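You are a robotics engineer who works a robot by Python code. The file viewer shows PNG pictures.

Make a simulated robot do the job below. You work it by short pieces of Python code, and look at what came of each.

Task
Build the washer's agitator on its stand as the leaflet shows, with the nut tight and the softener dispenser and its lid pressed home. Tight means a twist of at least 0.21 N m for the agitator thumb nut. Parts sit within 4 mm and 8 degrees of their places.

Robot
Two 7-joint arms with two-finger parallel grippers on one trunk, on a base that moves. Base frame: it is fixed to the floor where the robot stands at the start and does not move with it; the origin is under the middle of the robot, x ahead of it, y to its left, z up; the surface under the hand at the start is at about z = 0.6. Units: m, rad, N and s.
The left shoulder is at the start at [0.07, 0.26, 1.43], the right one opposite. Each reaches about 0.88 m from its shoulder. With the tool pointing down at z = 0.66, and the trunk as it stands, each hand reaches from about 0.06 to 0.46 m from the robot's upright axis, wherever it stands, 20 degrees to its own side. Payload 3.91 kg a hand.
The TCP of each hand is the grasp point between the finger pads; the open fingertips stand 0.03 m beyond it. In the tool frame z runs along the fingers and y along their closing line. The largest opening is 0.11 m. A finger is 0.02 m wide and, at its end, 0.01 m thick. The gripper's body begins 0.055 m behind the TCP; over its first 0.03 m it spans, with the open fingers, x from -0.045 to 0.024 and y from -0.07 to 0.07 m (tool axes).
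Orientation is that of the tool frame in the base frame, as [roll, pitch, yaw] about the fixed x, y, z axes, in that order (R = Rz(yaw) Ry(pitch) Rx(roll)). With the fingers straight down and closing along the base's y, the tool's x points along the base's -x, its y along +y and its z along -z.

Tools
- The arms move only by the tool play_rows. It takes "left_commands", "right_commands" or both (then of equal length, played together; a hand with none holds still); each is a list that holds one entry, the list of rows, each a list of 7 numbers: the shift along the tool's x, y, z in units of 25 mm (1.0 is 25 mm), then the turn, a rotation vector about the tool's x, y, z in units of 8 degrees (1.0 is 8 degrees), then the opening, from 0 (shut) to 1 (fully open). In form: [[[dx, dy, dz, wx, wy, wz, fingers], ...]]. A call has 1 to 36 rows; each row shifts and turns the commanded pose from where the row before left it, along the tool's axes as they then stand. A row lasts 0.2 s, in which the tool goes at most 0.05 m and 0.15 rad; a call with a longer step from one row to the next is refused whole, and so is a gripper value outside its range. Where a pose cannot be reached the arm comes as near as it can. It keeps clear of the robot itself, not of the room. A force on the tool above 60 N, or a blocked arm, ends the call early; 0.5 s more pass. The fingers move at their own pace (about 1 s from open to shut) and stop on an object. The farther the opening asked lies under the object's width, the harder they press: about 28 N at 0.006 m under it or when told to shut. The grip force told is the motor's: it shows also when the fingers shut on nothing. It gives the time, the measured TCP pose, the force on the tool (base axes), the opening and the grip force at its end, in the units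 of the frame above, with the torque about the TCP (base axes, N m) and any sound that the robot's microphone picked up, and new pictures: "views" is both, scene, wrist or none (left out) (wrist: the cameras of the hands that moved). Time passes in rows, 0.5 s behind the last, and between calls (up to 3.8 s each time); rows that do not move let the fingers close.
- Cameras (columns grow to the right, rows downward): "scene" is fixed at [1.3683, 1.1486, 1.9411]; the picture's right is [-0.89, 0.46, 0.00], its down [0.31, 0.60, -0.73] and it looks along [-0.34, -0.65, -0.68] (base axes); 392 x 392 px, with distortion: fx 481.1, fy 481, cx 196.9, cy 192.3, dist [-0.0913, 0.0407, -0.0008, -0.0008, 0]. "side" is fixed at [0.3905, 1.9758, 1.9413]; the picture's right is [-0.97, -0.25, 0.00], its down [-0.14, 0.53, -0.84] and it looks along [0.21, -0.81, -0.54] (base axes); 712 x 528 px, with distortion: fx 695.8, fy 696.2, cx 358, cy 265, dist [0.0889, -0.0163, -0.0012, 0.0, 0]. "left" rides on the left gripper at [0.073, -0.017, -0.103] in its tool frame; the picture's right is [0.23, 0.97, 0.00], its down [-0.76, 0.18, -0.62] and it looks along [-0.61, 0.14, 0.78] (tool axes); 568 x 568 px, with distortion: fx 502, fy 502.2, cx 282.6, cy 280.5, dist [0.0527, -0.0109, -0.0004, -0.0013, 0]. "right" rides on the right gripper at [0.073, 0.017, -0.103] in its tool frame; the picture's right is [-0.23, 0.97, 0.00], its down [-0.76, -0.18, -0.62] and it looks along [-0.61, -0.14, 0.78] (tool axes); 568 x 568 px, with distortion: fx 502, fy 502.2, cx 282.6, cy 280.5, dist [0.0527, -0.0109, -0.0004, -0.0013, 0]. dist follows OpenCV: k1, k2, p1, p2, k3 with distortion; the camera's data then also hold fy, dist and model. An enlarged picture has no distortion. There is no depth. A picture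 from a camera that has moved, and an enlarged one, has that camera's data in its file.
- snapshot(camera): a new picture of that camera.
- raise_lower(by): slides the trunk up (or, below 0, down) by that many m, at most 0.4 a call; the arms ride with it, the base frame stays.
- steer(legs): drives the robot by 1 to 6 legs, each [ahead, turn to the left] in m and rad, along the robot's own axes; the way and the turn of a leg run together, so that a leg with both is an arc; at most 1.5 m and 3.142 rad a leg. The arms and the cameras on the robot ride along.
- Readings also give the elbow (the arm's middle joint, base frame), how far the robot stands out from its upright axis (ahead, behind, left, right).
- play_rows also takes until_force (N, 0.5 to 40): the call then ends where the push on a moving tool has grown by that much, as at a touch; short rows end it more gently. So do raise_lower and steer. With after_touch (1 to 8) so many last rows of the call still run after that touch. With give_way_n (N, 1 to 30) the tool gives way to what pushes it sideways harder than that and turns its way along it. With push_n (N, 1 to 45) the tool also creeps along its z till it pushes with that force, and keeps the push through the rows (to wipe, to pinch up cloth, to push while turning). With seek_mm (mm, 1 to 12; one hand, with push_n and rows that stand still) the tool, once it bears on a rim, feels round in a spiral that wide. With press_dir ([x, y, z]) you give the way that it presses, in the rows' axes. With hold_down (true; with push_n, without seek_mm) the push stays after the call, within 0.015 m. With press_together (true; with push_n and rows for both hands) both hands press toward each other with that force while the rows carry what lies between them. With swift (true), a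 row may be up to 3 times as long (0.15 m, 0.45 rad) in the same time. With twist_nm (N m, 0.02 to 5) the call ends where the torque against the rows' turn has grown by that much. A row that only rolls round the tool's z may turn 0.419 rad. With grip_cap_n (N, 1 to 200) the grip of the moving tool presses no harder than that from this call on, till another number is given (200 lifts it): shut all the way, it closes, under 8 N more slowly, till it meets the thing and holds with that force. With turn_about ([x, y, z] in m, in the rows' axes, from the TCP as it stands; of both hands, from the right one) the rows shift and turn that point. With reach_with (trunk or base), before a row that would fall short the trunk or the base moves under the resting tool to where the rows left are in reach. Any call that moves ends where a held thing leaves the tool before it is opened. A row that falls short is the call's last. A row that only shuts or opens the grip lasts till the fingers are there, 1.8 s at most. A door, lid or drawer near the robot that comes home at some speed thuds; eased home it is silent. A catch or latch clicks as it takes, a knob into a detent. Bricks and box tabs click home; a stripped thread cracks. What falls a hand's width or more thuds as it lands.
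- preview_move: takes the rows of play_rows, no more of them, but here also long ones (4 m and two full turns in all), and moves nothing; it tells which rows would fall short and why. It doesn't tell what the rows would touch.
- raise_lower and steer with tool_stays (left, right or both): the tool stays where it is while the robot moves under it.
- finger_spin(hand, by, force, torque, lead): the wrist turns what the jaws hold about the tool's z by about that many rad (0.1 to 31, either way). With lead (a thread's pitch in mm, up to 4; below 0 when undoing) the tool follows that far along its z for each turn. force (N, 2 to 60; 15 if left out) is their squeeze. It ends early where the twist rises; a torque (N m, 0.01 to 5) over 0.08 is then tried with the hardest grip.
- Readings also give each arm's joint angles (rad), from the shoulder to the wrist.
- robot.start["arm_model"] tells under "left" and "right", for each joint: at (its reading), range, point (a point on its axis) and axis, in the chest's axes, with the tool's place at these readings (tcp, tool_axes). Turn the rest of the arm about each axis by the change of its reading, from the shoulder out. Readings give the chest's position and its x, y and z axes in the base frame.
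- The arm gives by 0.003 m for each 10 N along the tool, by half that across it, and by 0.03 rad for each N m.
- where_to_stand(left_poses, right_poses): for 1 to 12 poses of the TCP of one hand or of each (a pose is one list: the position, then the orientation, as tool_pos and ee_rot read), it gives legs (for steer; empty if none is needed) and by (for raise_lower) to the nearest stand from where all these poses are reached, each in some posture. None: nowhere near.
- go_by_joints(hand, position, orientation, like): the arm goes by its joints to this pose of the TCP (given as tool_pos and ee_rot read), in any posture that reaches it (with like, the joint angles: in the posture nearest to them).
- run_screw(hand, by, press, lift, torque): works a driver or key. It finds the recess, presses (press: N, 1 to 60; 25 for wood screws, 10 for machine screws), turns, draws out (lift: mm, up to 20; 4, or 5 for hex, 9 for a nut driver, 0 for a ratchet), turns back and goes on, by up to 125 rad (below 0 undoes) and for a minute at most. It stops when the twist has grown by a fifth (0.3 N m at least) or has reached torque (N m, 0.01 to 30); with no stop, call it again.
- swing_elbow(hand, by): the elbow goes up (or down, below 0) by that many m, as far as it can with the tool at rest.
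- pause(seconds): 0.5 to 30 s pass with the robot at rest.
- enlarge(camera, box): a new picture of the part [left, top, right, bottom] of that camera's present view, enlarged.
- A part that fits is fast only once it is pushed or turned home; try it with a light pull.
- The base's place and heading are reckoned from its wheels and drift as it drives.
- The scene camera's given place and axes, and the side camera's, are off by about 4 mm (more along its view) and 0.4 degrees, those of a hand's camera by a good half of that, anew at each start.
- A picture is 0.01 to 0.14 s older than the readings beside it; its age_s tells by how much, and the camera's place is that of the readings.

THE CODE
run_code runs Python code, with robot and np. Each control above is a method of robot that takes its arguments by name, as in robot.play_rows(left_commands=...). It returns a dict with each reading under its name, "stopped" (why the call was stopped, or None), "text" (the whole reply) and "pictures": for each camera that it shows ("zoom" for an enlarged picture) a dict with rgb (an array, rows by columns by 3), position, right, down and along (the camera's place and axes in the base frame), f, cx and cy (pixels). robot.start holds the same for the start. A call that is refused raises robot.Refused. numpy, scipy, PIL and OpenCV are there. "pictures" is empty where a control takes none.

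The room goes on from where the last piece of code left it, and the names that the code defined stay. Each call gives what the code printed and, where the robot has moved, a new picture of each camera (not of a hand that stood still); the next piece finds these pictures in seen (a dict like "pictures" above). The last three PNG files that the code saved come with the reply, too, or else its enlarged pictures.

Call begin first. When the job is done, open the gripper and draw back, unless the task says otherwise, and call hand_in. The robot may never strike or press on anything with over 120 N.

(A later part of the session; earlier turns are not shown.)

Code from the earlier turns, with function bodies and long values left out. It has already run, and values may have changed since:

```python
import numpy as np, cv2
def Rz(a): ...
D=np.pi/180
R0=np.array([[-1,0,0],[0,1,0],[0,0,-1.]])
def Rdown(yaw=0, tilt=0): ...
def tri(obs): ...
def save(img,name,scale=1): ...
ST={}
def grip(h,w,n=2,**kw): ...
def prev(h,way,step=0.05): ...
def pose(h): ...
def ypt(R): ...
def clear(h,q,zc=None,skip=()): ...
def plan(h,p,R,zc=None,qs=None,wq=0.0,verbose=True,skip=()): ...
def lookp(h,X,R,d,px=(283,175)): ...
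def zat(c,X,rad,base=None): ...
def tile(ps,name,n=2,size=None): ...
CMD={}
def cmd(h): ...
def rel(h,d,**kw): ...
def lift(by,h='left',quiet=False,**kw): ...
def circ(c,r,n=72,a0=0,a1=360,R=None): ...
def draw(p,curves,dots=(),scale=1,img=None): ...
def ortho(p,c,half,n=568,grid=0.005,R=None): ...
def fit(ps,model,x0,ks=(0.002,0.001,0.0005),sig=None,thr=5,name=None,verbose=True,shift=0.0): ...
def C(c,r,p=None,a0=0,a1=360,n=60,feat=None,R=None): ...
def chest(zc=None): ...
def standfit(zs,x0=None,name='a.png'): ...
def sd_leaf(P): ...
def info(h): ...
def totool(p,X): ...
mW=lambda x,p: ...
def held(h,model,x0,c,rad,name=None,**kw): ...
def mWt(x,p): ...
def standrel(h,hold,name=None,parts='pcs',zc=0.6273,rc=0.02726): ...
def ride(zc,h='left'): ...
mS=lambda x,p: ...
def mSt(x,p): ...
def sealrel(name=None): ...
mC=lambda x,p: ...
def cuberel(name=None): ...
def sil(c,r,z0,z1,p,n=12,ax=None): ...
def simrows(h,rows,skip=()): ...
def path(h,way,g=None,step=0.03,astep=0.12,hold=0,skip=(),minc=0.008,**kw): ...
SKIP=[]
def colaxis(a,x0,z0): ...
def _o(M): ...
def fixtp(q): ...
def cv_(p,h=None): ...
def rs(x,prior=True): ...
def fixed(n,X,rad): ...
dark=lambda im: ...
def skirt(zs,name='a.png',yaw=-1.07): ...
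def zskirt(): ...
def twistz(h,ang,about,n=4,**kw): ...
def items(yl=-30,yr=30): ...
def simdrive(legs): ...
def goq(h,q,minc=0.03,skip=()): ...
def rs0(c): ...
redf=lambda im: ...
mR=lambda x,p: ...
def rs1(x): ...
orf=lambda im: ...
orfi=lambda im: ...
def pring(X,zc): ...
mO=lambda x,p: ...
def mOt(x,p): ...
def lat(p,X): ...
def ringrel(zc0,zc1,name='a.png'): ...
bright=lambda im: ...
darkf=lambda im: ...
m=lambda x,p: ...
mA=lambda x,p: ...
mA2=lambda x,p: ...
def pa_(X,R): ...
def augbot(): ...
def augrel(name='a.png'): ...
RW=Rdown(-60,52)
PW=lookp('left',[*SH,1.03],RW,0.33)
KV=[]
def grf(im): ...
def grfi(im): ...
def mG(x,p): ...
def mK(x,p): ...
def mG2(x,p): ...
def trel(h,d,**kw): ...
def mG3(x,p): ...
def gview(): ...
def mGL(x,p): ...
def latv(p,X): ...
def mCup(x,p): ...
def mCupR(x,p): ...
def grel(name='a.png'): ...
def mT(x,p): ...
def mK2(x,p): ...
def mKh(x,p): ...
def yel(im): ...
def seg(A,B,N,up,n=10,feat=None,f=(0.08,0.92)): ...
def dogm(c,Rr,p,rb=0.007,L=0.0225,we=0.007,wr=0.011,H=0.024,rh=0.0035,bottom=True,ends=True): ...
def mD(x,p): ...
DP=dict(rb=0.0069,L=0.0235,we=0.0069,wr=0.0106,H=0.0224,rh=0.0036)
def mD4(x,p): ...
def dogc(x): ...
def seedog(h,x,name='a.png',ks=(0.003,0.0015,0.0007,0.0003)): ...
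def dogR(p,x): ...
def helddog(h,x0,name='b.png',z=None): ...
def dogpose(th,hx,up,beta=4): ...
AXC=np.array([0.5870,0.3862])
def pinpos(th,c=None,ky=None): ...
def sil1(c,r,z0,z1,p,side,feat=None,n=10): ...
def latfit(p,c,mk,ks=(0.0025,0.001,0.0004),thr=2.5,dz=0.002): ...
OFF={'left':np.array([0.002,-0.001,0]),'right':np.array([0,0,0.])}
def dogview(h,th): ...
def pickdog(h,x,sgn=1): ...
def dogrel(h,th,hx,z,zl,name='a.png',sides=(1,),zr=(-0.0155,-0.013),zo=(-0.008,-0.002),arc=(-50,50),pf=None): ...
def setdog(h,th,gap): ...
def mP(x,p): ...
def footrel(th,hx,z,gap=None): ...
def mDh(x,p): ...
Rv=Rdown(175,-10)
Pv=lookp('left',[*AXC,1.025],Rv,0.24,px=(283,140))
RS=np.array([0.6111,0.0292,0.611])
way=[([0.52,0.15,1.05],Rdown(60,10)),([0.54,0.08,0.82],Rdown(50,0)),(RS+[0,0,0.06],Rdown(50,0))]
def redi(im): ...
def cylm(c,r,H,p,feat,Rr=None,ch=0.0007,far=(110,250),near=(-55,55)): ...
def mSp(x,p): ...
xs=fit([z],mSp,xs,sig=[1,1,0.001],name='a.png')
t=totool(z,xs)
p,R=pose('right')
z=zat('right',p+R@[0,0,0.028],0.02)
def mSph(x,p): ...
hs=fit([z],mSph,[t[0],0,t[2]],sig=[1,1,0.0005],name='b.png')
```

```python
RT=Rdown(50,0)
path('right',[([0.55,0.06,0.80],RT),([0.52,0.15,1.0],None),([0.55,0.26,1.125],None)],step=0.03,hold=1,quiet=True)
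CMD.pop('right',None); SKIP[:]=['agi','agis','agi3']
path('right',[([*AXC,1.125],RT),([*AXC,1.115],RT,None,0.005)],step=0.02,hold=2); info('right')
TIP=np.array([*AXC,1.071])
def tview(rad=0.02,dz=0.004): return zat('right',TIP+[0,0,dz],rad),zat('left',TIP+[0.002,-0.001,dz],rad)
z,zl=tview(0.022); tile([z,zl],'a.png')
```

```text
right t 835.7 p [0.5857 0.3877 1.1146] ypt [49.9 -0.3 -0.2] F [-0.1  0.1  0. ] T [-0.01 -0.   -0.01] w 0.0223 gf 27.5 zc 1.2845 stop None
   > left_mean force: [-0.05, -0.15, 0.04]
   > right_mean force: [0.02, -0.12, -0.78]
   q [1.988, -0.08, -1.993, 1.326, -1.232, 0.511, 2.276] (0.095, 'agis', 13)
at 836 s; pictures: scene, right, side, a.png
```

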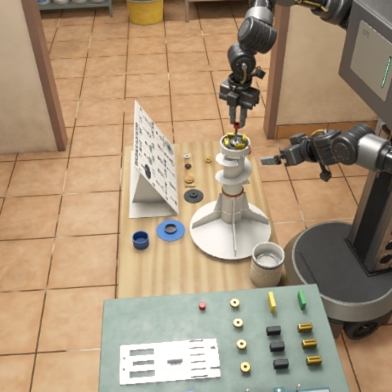

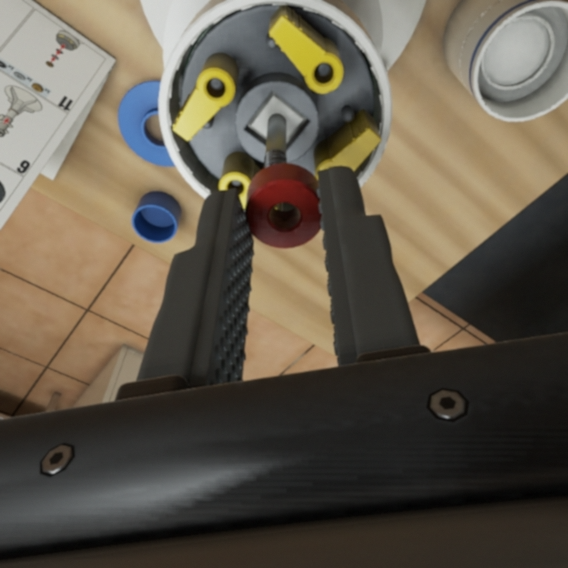

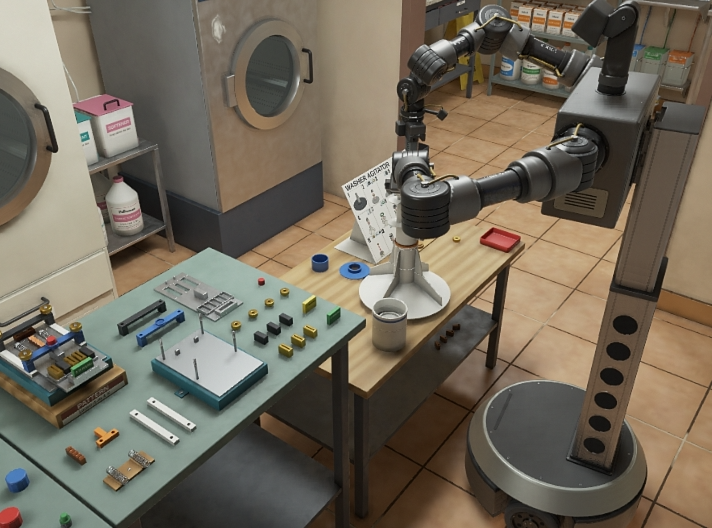

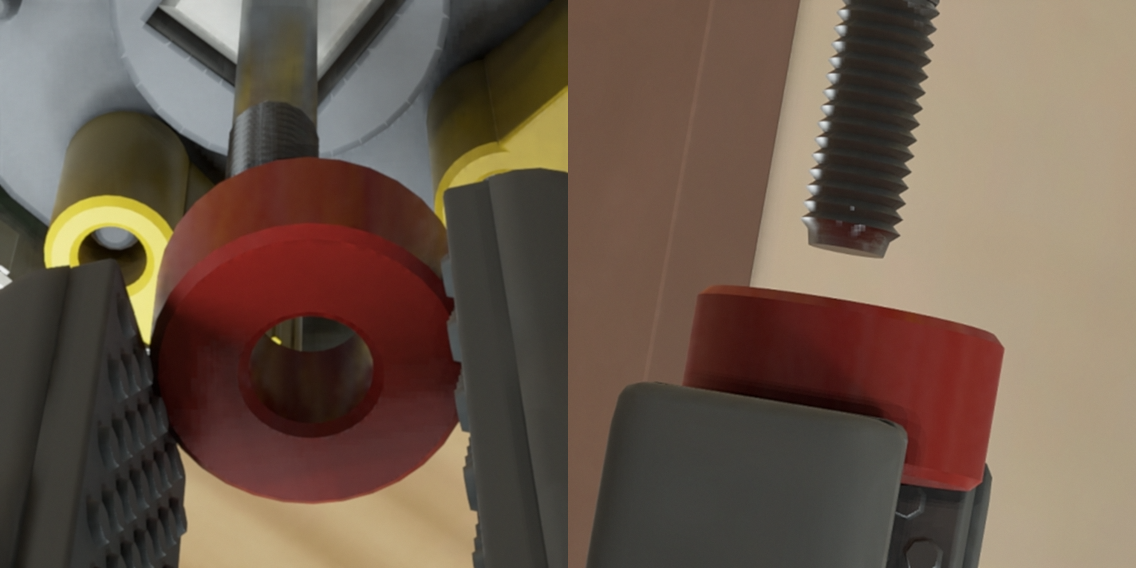

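```python
def studrel(z,zl,bot,r,feat,zs=(0.001,0.006),name='a.png',sides=(1,-1),arc=(-50,50),zr=(1.034,1.046),ch=0.0003):
    """bot: bottom centre of the held part in the tool frame"""
    pb=z['tp']+z['tR']@np.array(bot)
    sr,i1=latfit(z,TIP,lambda c:[sil1(c,0.0036,zr[0],zr[1],z,s) for s in(1,-1)],dz=1e-5,ks=(0.003,0.001,0.0005))
    sl,i2=latfit(zl,TIP+OFF[zl['hand']],lambda c:[sil1(c,0.0036,c[2]-0.016,c[2]-0.003,zl,s,feat=bright,n=30) for s in(1,-1)]+[C(c,0.003,zl,120,240,n=8,feat=bright)],ks=(0.003,0.001,0.0007))
    pl,i3=latfit(zl,pb+(sl-TIP),lambda c:[sil1(c,r,c[2]+zs[0],c[2]+zs[1],zl,s,feat=feat) for s in sides]+[C(c+[0,0,ch],r-ch,zl,*arc,n=12,feat=feat)],ks=(0.003,0.001,0.0004))
    a,b=latv(z,TIP),latv(zl,TIP)
    d=np.linalg.solve(np.array([a[:2],b[:2]]),[a@(sr-pb),b@(sl-pl)])
    tile([i1,draw(z,[circ(pb,r,36)]),i2,i3],name)
    print('lat',round(a@(sr-pb),4),round(b@(sl-pl),4),'-> move',d,'gap',round(pl[2]-sl[2],4),'own gap',round(pb[2]-TIP[2],4)); return d,pl[2]-sl[2]
bot=[hs[0],hs[1],hs[2]+0.0115]
d,gap=studrel(z,zl,bot,0.0117,redf,name='b.png')
rel('right',[0.75*d[0],0.75*d[1],-(gap-0.0025)],step=0.003,hold=2,until_force=4)
z,zl=tview(0.022); d,gap=studrel(z,zl,bot,0.0117,redf)
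```

```text
lat -0.0033 -0.0013 -> move [ 0.0009 -0.0034] gap 0.0044 own gap 0.007
 right t 836.7 p [0.5845 0.3866 1.1126] ypt [50.2 -0.2 -0.3] F [ 0.2 -0.5 -1.5] T [ 0.02 -0.04  0.01] w 0.0222 gf 27.1 zc 1.2848 stop None
   > left_mean force: [-0.37, 0.04, -0.11]
   > right_mean force: [-0.1, -0.12, -0.17]
lat -0.0015 -0.0002 -> move [ 0.0007 -0.0013] gap 0.0021 own gap 0.0057
at 837 s; pictures: scene, side, b.png, a.png
```

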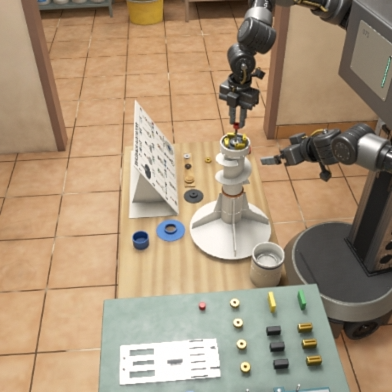

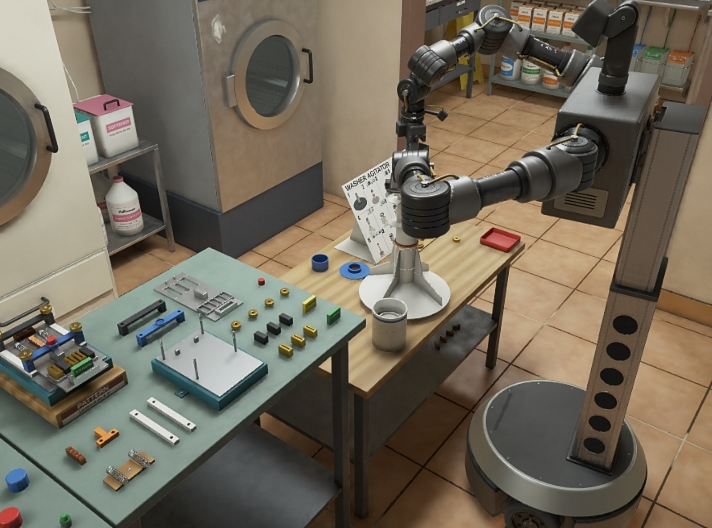

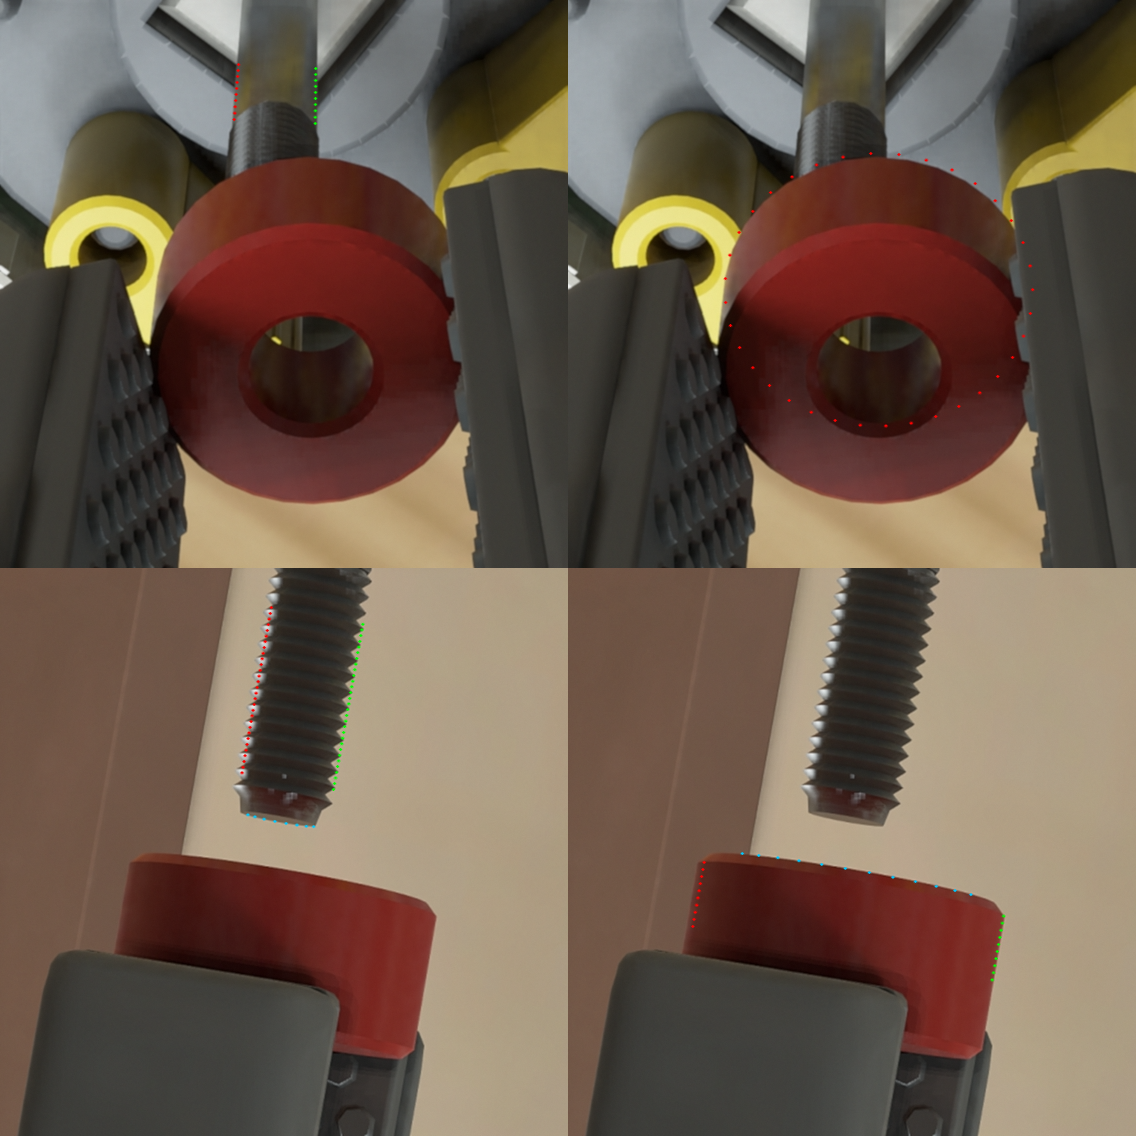

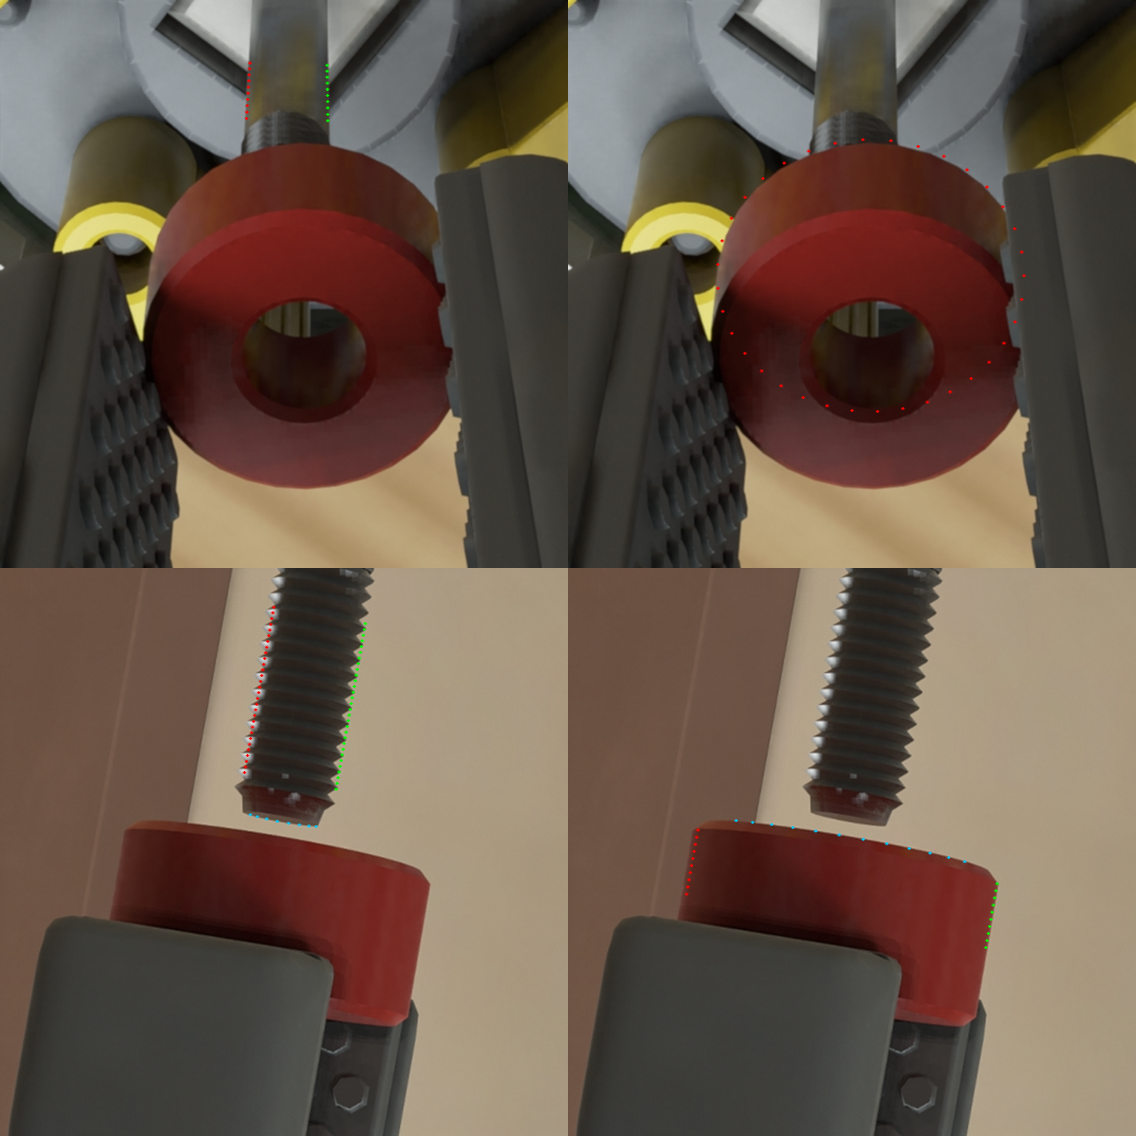

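```python
def mSph(x,p): return cylm(p['tp']+p['tR']@np.array(x[:3]),0.012,0.012,p,redf,Rr=p['tR']@R0,far=(125,235),near=(-50,50))
hs=fit([z],mSph,[-0.0005,0,0.026],sig=[1,1,0.001])
bot=[hs[0],hs[1],hs[2]+0.012]
d,gap=studrel(z,zl,bot,0.012,redf)
rel('right',[0.8*d[0],0.8*d[1],0],step=0.003,hold=2)
z,zl=tview(0.022); d,gap=studrel(z,zl,bot,0.012,redf)
```

```text
fit [-0.00175, -0.00011, 0.02734] n 54 med 0.021 mm inl 1.00
lat -0.0016 -0.0001 -> move [ 0.0009 -0.0013] gap 0.0021 own gap 0.0017
 right t 837.4 p [0.5873 0.3851 1.1122] ypt [50.  -0.2 -0.1] F [ 0.7 -0.3  0.2] T [-0.01 -0.    0.  ] w 0.0222 gf 27.3 zc 1.2848 stop None
   > left_mean force: [-0.21, -0.16, -0.19]
   > right_mean force: [-0.08, 0.24, -0.22]
lat 0.0002 -0.0007 -> move [-0.0006 -0.0003] gap 0.0019 own gap 0.0009
at 837 s; pictures: scene, side, a.png
```

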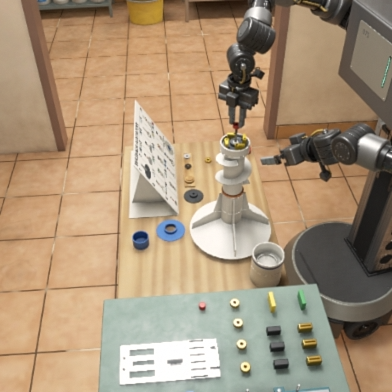

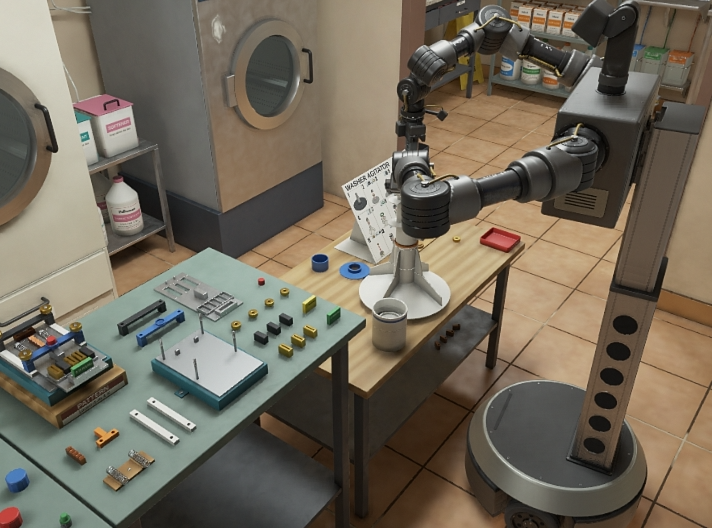

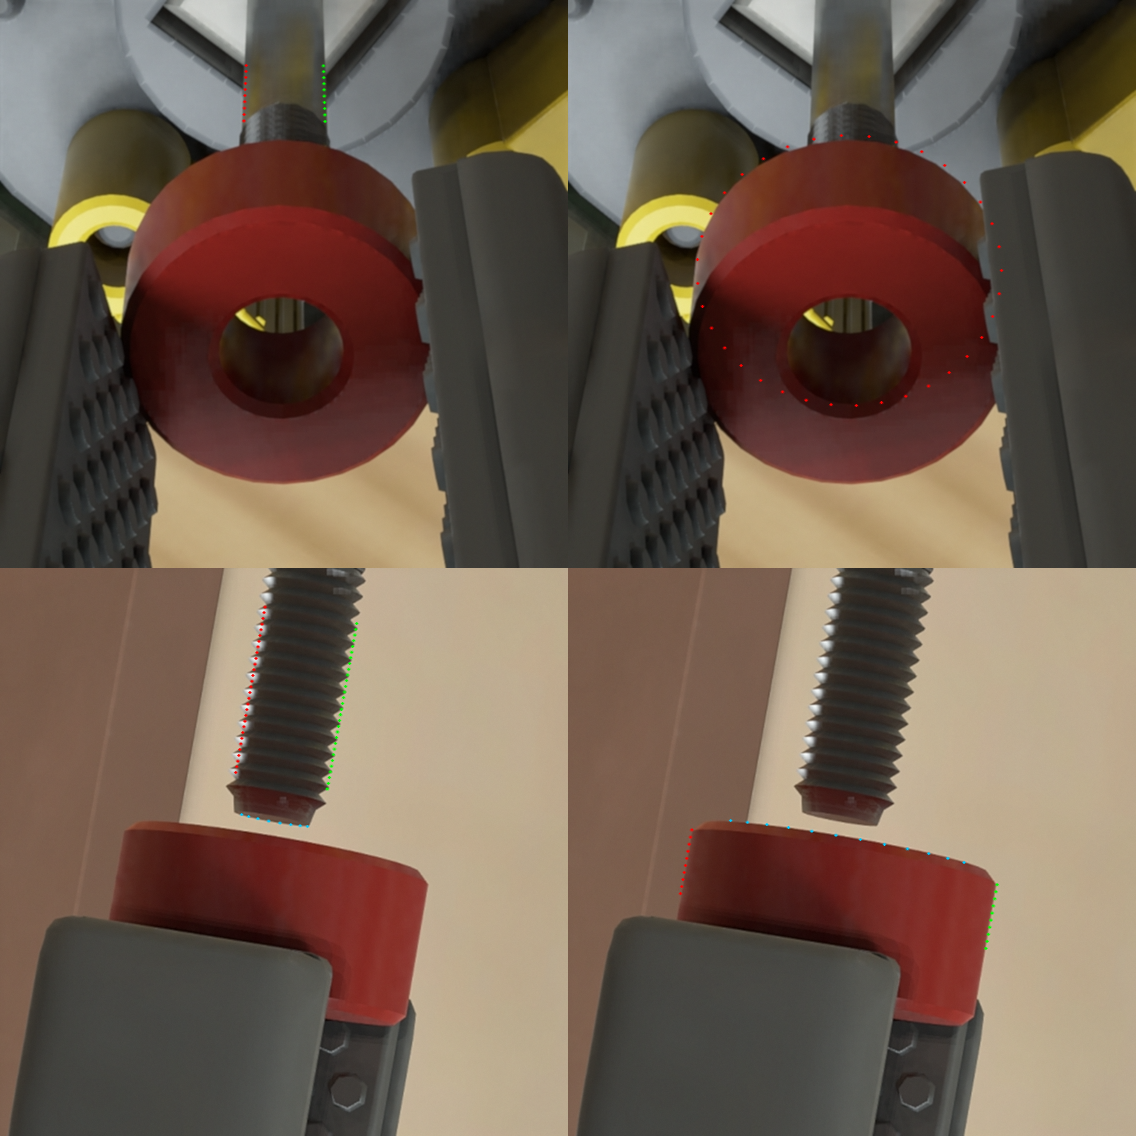

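```python
rel('right',[-0.0004,-0.0002,-0.0005],step=0.003,quiet=True)
r=rel('right',[0,0,-0.012],step=0.002,hold=1,until_force=4)
if not r['stopped']:
    r=rel('right',[0,0,1.0635-cmd('right')[0][2]],step=0.004,hold=2,until_force=4)
z=zat('right',[*AXC,1.035],0.04); zl=zat('left',[*AXC,1.04],0.045); tile([z,zl],'a.png')
```

```text
right t 839.6 p [0.5874 0.3847 1.0991] ypt [50.1 -0.2 -0.1] F [-0.2  0.1 -0.3] T [ 0.04 -0.01  0.01] w 0.0222 gf 27.5 zc 1.2848 stop None
 right t 842.2 p [0.5868 0.3845 1.0627] ypt [50.1 -0.2 -0.1] F [ 0.8  0.1 -0.4] T [-0.    0.01  0.  ] w 0.0222 gf 27.5 zc 1.2858 stop None
   > left_mean force: [0.05, 0.17, 0.18]
   > right_mean force: [0.52, 0.08, -0.29]
at 842 s; pictures: scene, right, side, a.png
```

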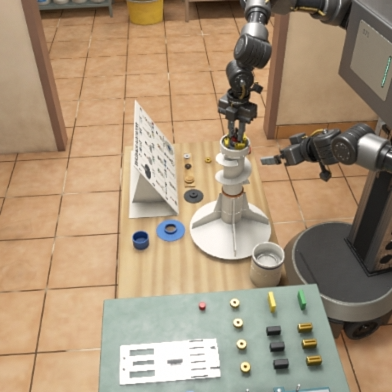

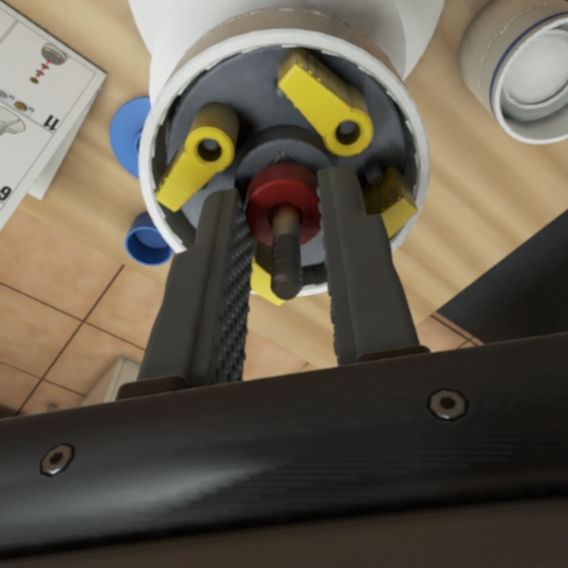

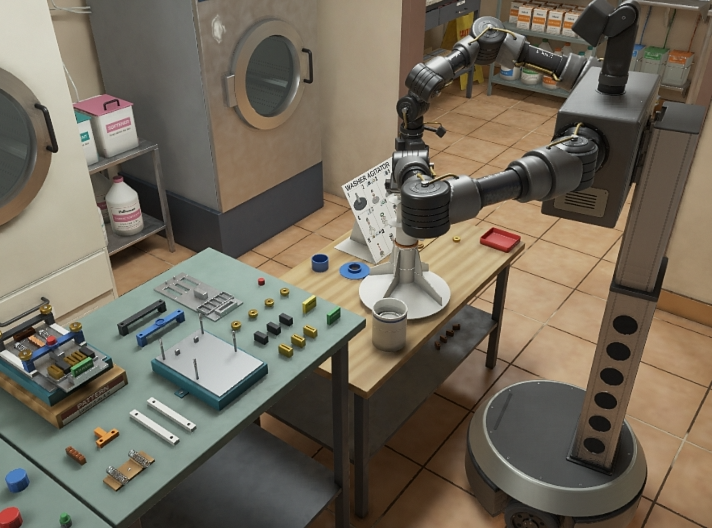

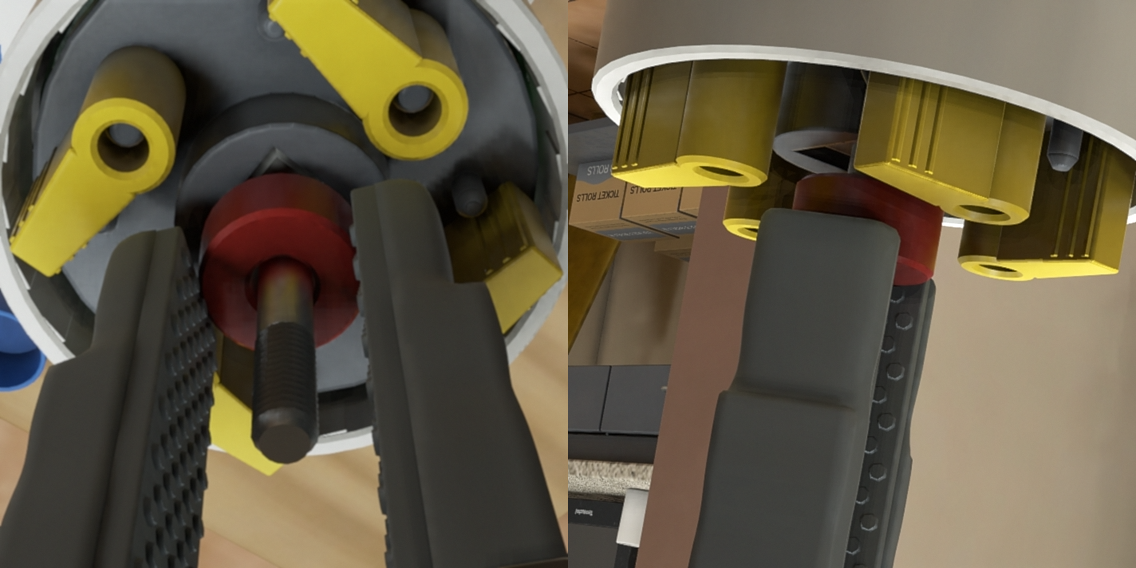

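```python
grip('right',0.029,3,quiet=True)
rel('right',[0,0,0.055],step=0.01,hold=1,quiet=True)
z=zat('right',[*AXC,1.03],0.05); zl=zat('left',[*AXC,1.04],0.05); tile([z,zl],'a.png')
SKIP[:]=[]
for nm,X in(('cover',(0.71,0.175,0.64)),('rubber',(0.72,0.015,0.645)),('steel',(0.72,-0.055,0.645))):
    for zc in(1.2,1.15,1.1,1.05):
        print(nm,end=' '); plan('right',X,Rdown(30,0),zc,qs=(-1.3,-1.0,-0.65,-0.3))
print(clear('left',ST['left_joint angles'],1.05))
```

```text
cover plan right zc 1.2 cost 0.13 [ 0.78  0.02 -0.11  0.49 -0.3  -1.25  0.  ] (0.038, 'leaf', 10)
cover plan right zc 1.15 cost 0.15 [ 0.7   0.01 -0.02  0.82 -0.3  -1.51 -0.04] (0.038, 'leaf', 10)
cover plan right zc 1.1 cost 0.41 [ 0.68 -0.02  0.03  1.01 -0.3  -1.69 -0.06] (0.038, 'leaf', 10)
cover plan right zc 1.05 cost 0.68 [ 1.36  0.26 -1.7   0.81 -1.3  -0.02  1.77] (0.038, 'leaf', 10)
rubber plan right zc 1.2 cost 0.08 [ 0.72  0.21  0.12  0.57 -0.3  -1.3  -0.29] (0.032, 'leaf', 10)
rubber plan right zc 1.15 cost 0.14 [ 0.66  0.18  0.21  0.86 -0.3  -1.54 -0.32] (0.032, 'leaf', 10)
rubber plan right zc 1.1 cost 0.41 [ 0.66  0.15  0.26  1.04 -0.3  -1.71 -0.35] (0.032, 'leaf', 10)
rubber plan right zc 1.05 cost 0.52 [ 1.4   0.55 -1.78  0.89 -1.24  0.07  1.58] (0.032, 'leaf', 10)
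steel plan right zc 1.2 cost 0.11 [ 0.77  0.31  0.17  0.43 -0.3  -1.23 -0.4 ] (0.032, 'leaf', 10)
steel plan right zc 1.15 cost 0.10 [ 0.68  0.27  0.29  0.79 -0.3  -1.5  -0.44] (0.032, 'leaf', 10)
steel plan right zc 1.1 cost 0.34 [ 0.67  0.24  0.35  0.98 -0.3  -1.69 -0.47] (0.032, 'leaf', 10)
steel plan right zc 1.05 cost 0.79 [ 0.69  0.22  0.38  1.11 -0.3  -1.84 -0.49] (0.032, 'leaf', 10)
(0.108, 'green', 8)
at 845 s; pictures: scene, right, side, a.png
```

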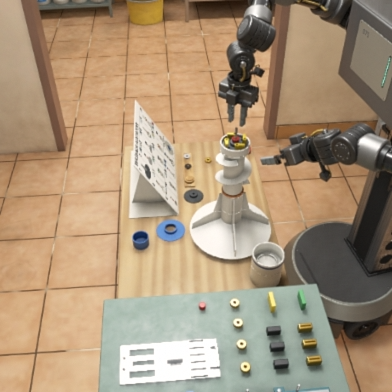

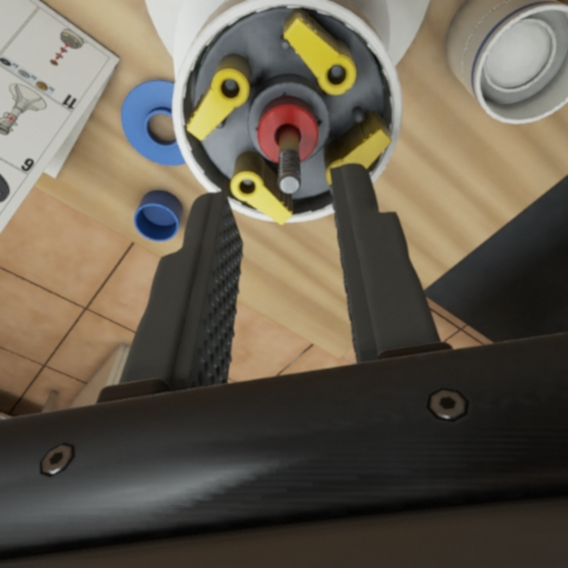

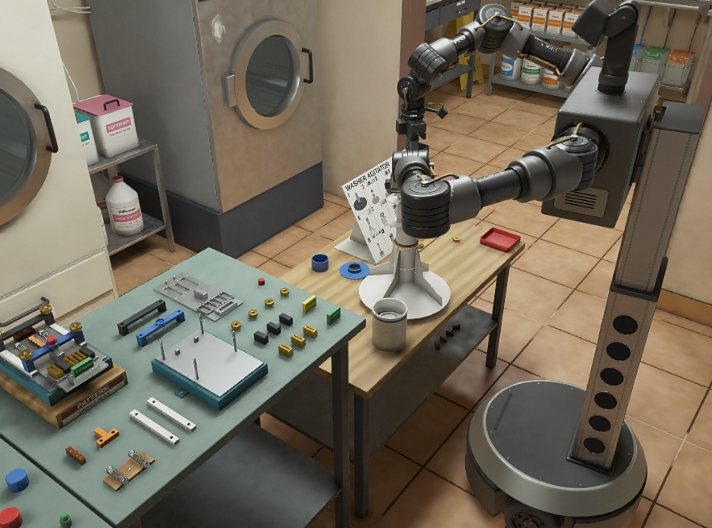

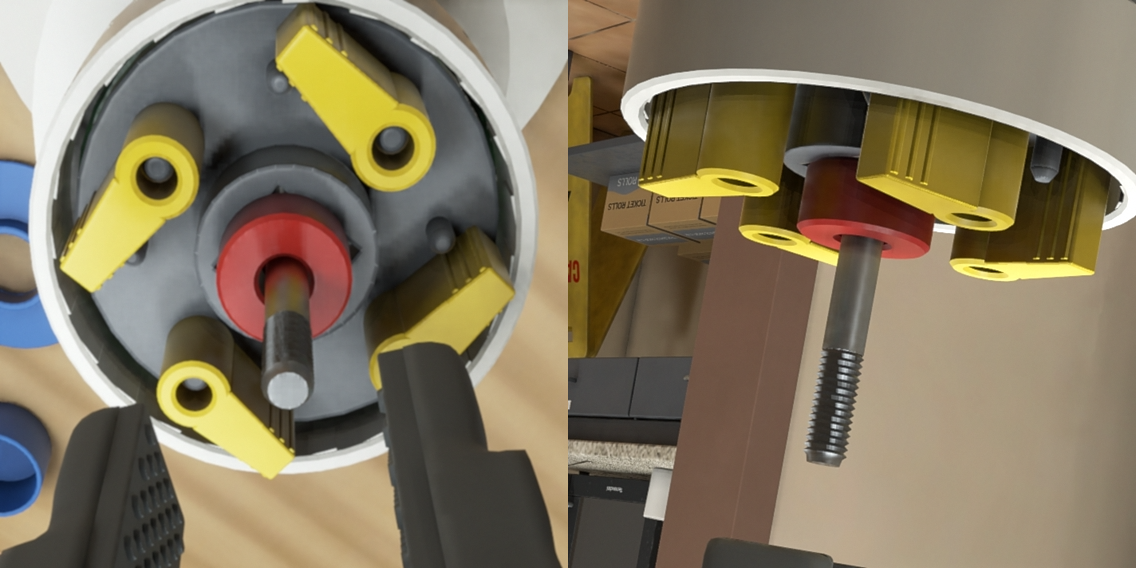

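```python
path('right',[([0.57,0.27,1.125],None),([0.63,0.16,1.03],Rdown(35,0))],step=0.03,skip=('agis',),g=0.04/0.11); info('right')
print(clear('right',ST['right_joint angles'],1.05),clear('left',ST['left_joint angles'],1.05))
lift(1.05-ST['chest position'][2],'right'); info('right'); info('left')
CV=np.array([0.71,0.175,0.615])
CMD.pop('right',None)
prev('right',[(CV+[0,0,0.07],Rdown(30,0)),(CV+[0,0,0.02],None)])
path('right',[(CV+[-0.005,0,0.075],Rdown(30,0))],step=0.02,hold=2); info('right')
z=zat('right',CV,0.048); CVV=[z]; save(z['rgb'],'a.png')
```

```text
right t 847.8 p [0.6338 0.1607 1.0273] ypt [35.5 -0.1  0.3] F [-0.1 -0.4 -0.2] T [0.   0.   0.03] w 0.0404 gf 0.0 zc 1.2861 stop None
   q [1.873, 0.452, -2.108, 1.625, -1.152, 0.253, 2.279] (0.12, 'agi', 14)
(0.092, 'agi', 14) (0.109, 'green', 8)
 right t 851.5 p [0.6331 0.1608 0.7926] ypt [35.5 -0.1  0.2] F [0.6 0.1 0. ] T [0.01 0.   0.01] w 0.0404 gf 0.0 zc 1.0512 stop None
   q [1.881, 0.447, -2.126, 1.627, -1.136, 0.258, 2.286] (0.092, 'agi', 14)
   q [1.536, 1.047, -1.649, 2.222, -0.585, -0.009, 1.473] (0.109, 'green', 8)
every row is in reach
 right t 853.5 p [0.7037 0.174  0.6893] ypt [29.9  0.2 -0.2] F [-0.1 -0.2  0.8] T [ 0.04 -0.    0.04] w 0.0404 gf 0.1 zc 1.0512 stop None
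   > left_mean force: [-0.28, 0.25, -0.14]
   > right_mean force: [0.4, -0.36, -0.55]
   q [1.632, 0.274, -2.189, 1.117, -1.04, 0.3, 2.135] (0.066, 'leaf', 10)
at 853 s; pictures: scene, right, left, side, a.png
```

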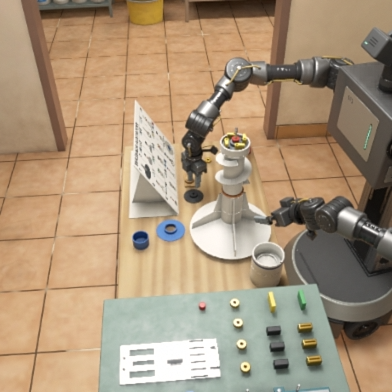

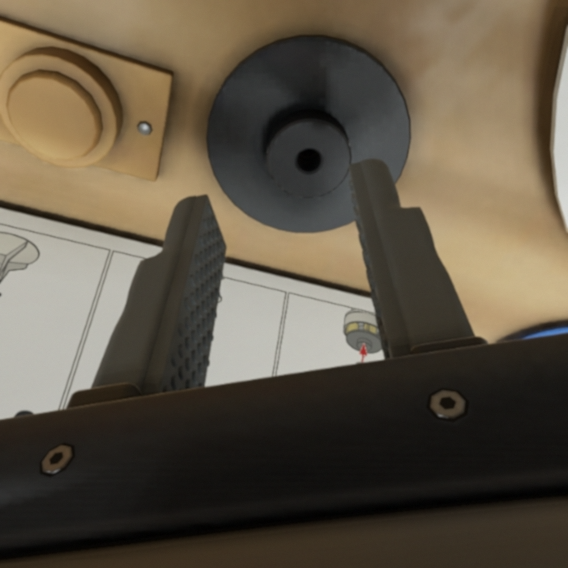

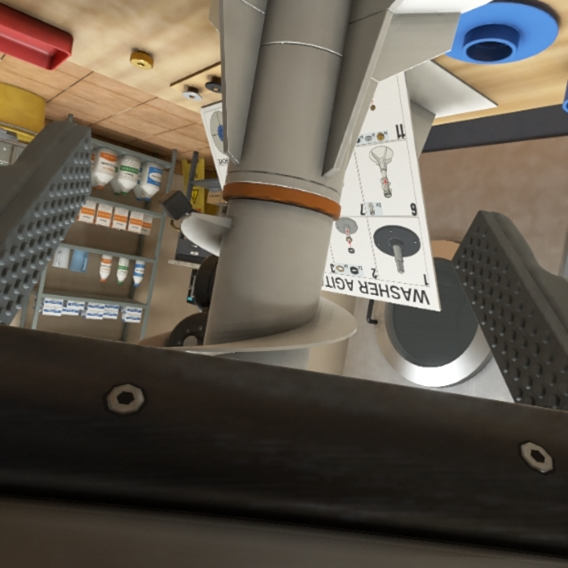

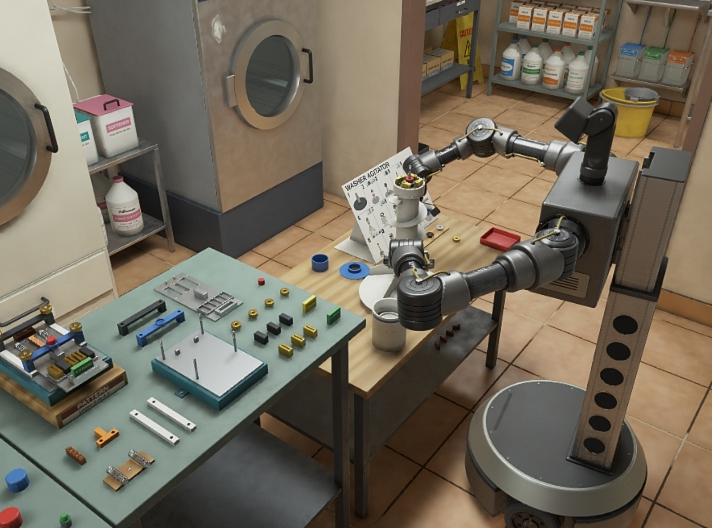

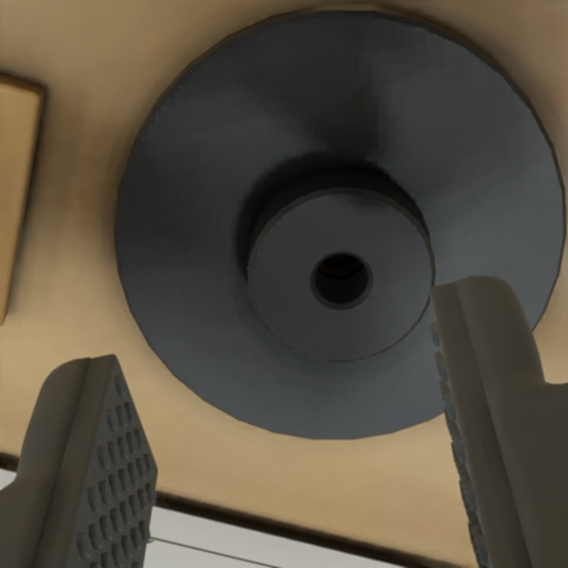

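```python
print(tri([(z,(342,281)),(KV[2],(938-568,518))]))
def mCv(x,p):
    ch=[x[0],x[1],x[2]]; cd=[x[0],x[1],x[4]]
    o=[C(cd,x[5],p,100,150,feat=bright),C(cd,x[5],p,190,260,feat=bright),C(ch,x[3],p,-70,70,feat=darkf),C(ch,x[6],p,-70,70,feat=bright,n=20)]
    return o
xc=fit([z,KV[2]],mCv,[0.706,0.186,0.6135,0.016,0.6035,0.04,0.0045],ks=(0.003,0.0015,0.0006),shift=0.0015,name='a.png',thr=2)
```

```text
(array([0.7081, 0.1851, 0.6128]), [0.0003, 0.0003])
fit [0.70505, 0.18407, 0.61599, 0.01563, 0.60578, 0.03896, 0.00438] n 374 med 0.058 mm inl 0.94 shifts [[0.6, -1.1], [-0.4, 1.8]]
at 853 s; pictures: a.png
```

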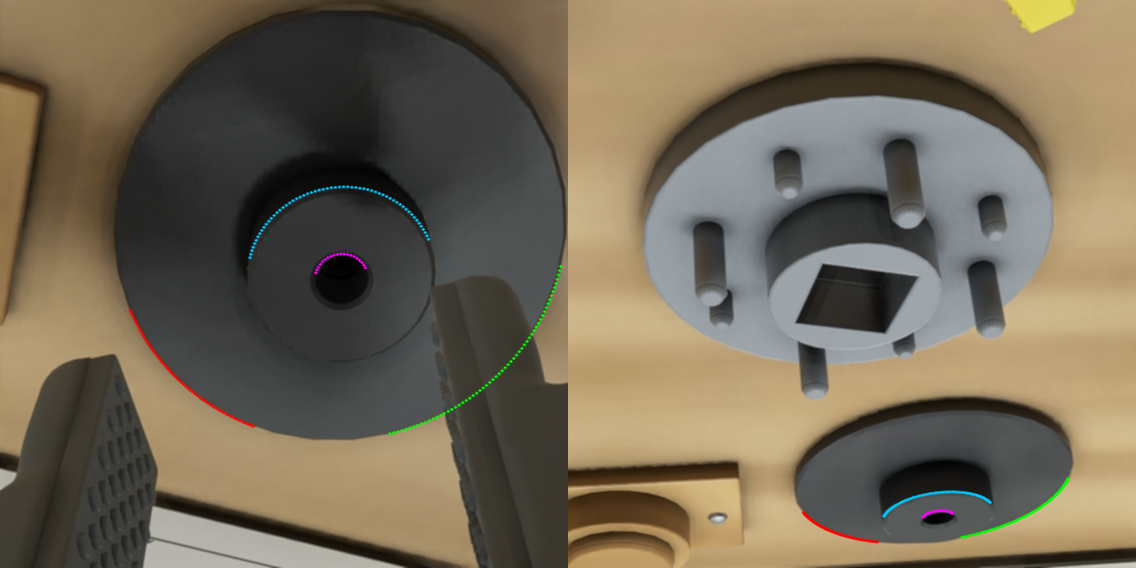

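```python
def cvm(c,p,Rr=None):
    c=np.array(c,float); up=np.array([0,0,1.]) if Rr is None else Rr[:,2]; cd=c-0.0104*up
    return [C(cd,0.04,p,165,195,feat=bright,R=Rr,n=16),C(cd-0.002*up,0.04,p,-45,45,feat=bright,R=Rr,n=30),C(c,0.016,p,-60,60,feat=darkf,R=Rr,n=30),C(c-0.0005*up,0.0045,p,-180,170,feat=bright,n=20,R=Rr)]
def seecv(x,name='a.png'):
    z=zat('right',np.array(x)-[0,0,0.008],0.05); x=fit([z],lambda x,p:cvm(x,p),x,ks=(0.003,0.001,0.0005),thr=2,sig=[1,1,0.001],name=name); t=totool(z,x); print(t); return x,t
grip('right',0.044,2,quiet=True)
xc,t=seecv([0.7075,0.185,0.613])
trel('right',[t[0],t[1],t[2]-0.038],step=0.01,hold=2,quiet=True); info('right')
xc,t=seecv(xc)
trel('right',[0.8*t[0],0.8*t[1],t[2]-0.023],step=0.004,hold=2,until_force=5); info('right')
xc,t=seecv(xc)
```

```text
fit [0.70662, 0.18431, 0.61301] n 96 med 0.170 mm inl 0.93
[-0.0074  0.008   0.0758]
   q [1.552, 0.222, -2.201, 1.004, -1.005, 0.302, 2.105] (0.047, 'leaf', 10)
fit [0.70726, 0.18572, 0.61339] n 96 med 0.178 mm inl 0.93
[-0.0002  0.0006  0.0377]
 right t 856.7 p [0.7081 0.1862 0.6357] ypt [29.9  0.2 -0.2] F [ 0.3 -0.4 -0.8] T [ 0.04  0.03 -0.02] w 0.044 gf 0.0 zc 1.0512 stop None
   > left_mean force: [0.27, 0.09, 0.16]
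   > right_mean force: [-0.1, 0.1, 0.14]
   q [1.517, 0.202, -2.206, 0.958, -0.99, 0.302, 2.091] (0.034, 'agi2', 15)
fit [0.70694, 0.18531, 0.61472] n 91 med 0.150 mm inl 0.84
[ 0.0012 -0.0007  0.0219]
at 857 s; pictures: scene, right, side, a.png
```

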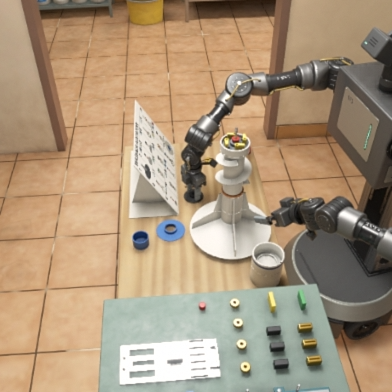

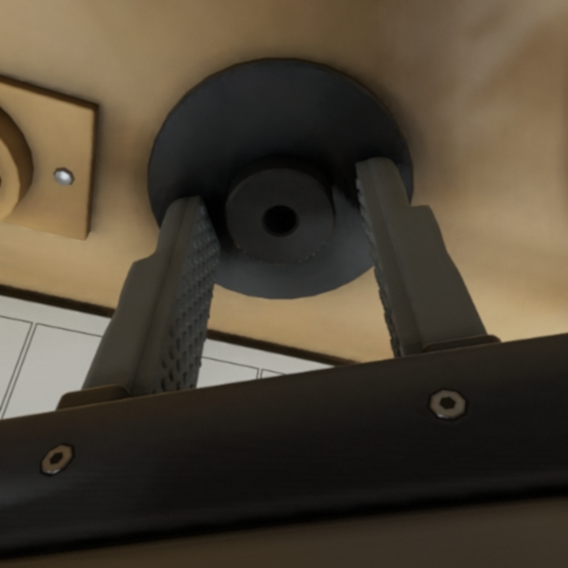

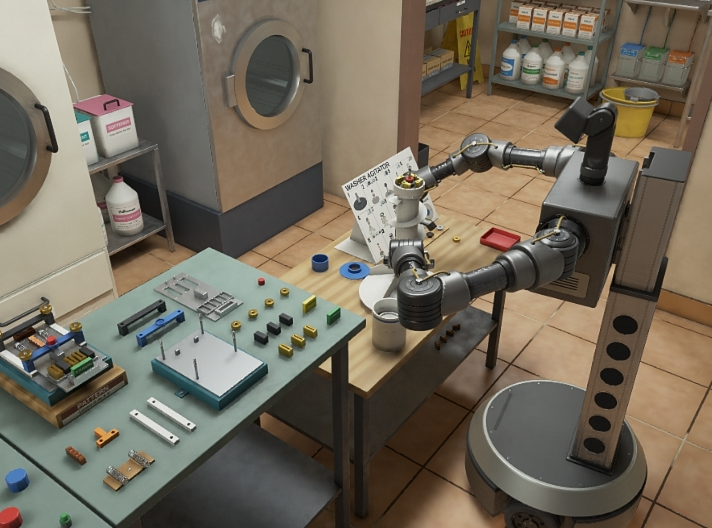

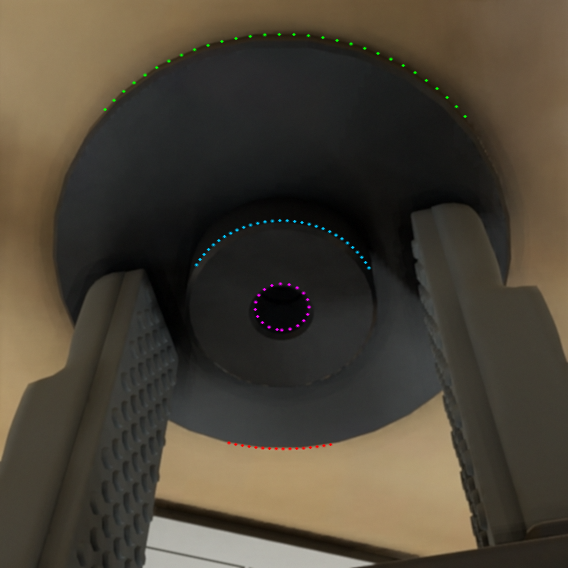

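```python
grip('right',0.036,2,quiet=True); grip('right',0.025,4)
assert ST['right_grip_width']>0.029
path('right',[(cmd('right')[0]+[0,0,0.03],None,None,0.008),([0.69,0.17,0.72],None),([0.63,0.16,0.80],Rdown(40,0))],step=0.02,hold=1)
lift(1.287-ST['chest position'][2],'right'); info('right')
CMD.pop('right',None)
path('right',[([0.58,0.24,1.125],RT)],step=0.025,hold=1,quiet=True)
CMD.pop('right',None); SKIP[:]=['agi','agis','agi3']
path('right',[([*AXC,1.125],RT),([*AXC,1.116],RT,None,0.005)],step=0.02,hold=2); info('right')
z,zl=tview(0.05); tile([z,zl],'a.png')
```

```text
right t 858.9 p [0.7074 0.1852 0.6378] ypt [29.9  0.2 -0.3] F [-0.5 -0.3 -0.1] T [-0.01 -0.01  0.  ] w 0.0297 gf 21.1 zc 1.0512 stop None
   > left_mean force: [0.01, -0.12, 0.2]
   > right_mean force: [-0.1, -0.06, 0.25]
 right t 862.1 p [0.6325 0.1582 0.7981] ypt [39.8  0.1  0.1] F [ 0.  -0.5 -0.6] T [-0.02 -0.01  0.  ] w 0.0297 gf 21.7 zc 1.0477 stop None
 right t 865.7 p [0.6317 0.1585 1.037 ] ypt [39.8  0.1  0.1] F [ 0.3  0.6 -0.7] T [0.01 0.02 0.02] w 0.0297 gf 21.3 zc 1.2873 stop None
   q [1.869, 0.473, -2.059, 1.641, -1.203, 0.241, 2.203] (0.126, 'agi', 14)
 right t 869.9 p [0.586  0.3852 1.1135] ypt [50.3  0.1 -0.3] F [-0.4  0.3 -0.5] T [-0.01 -0.04  0.  ] w 0.0296 gf 21.8 zc 1.2884 stop None
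   > left_mean force: [0.02, -0.12, -0.38]
   > right_mean force: [0.02, 0.3, -0.03]
   q [1.988, -0.072, -2.007, 1.347, -1.204, 0.503, 2.288] (0.094, 'agis', 13)
at 870 s; pictures: scene, right, left, side, a.png
```

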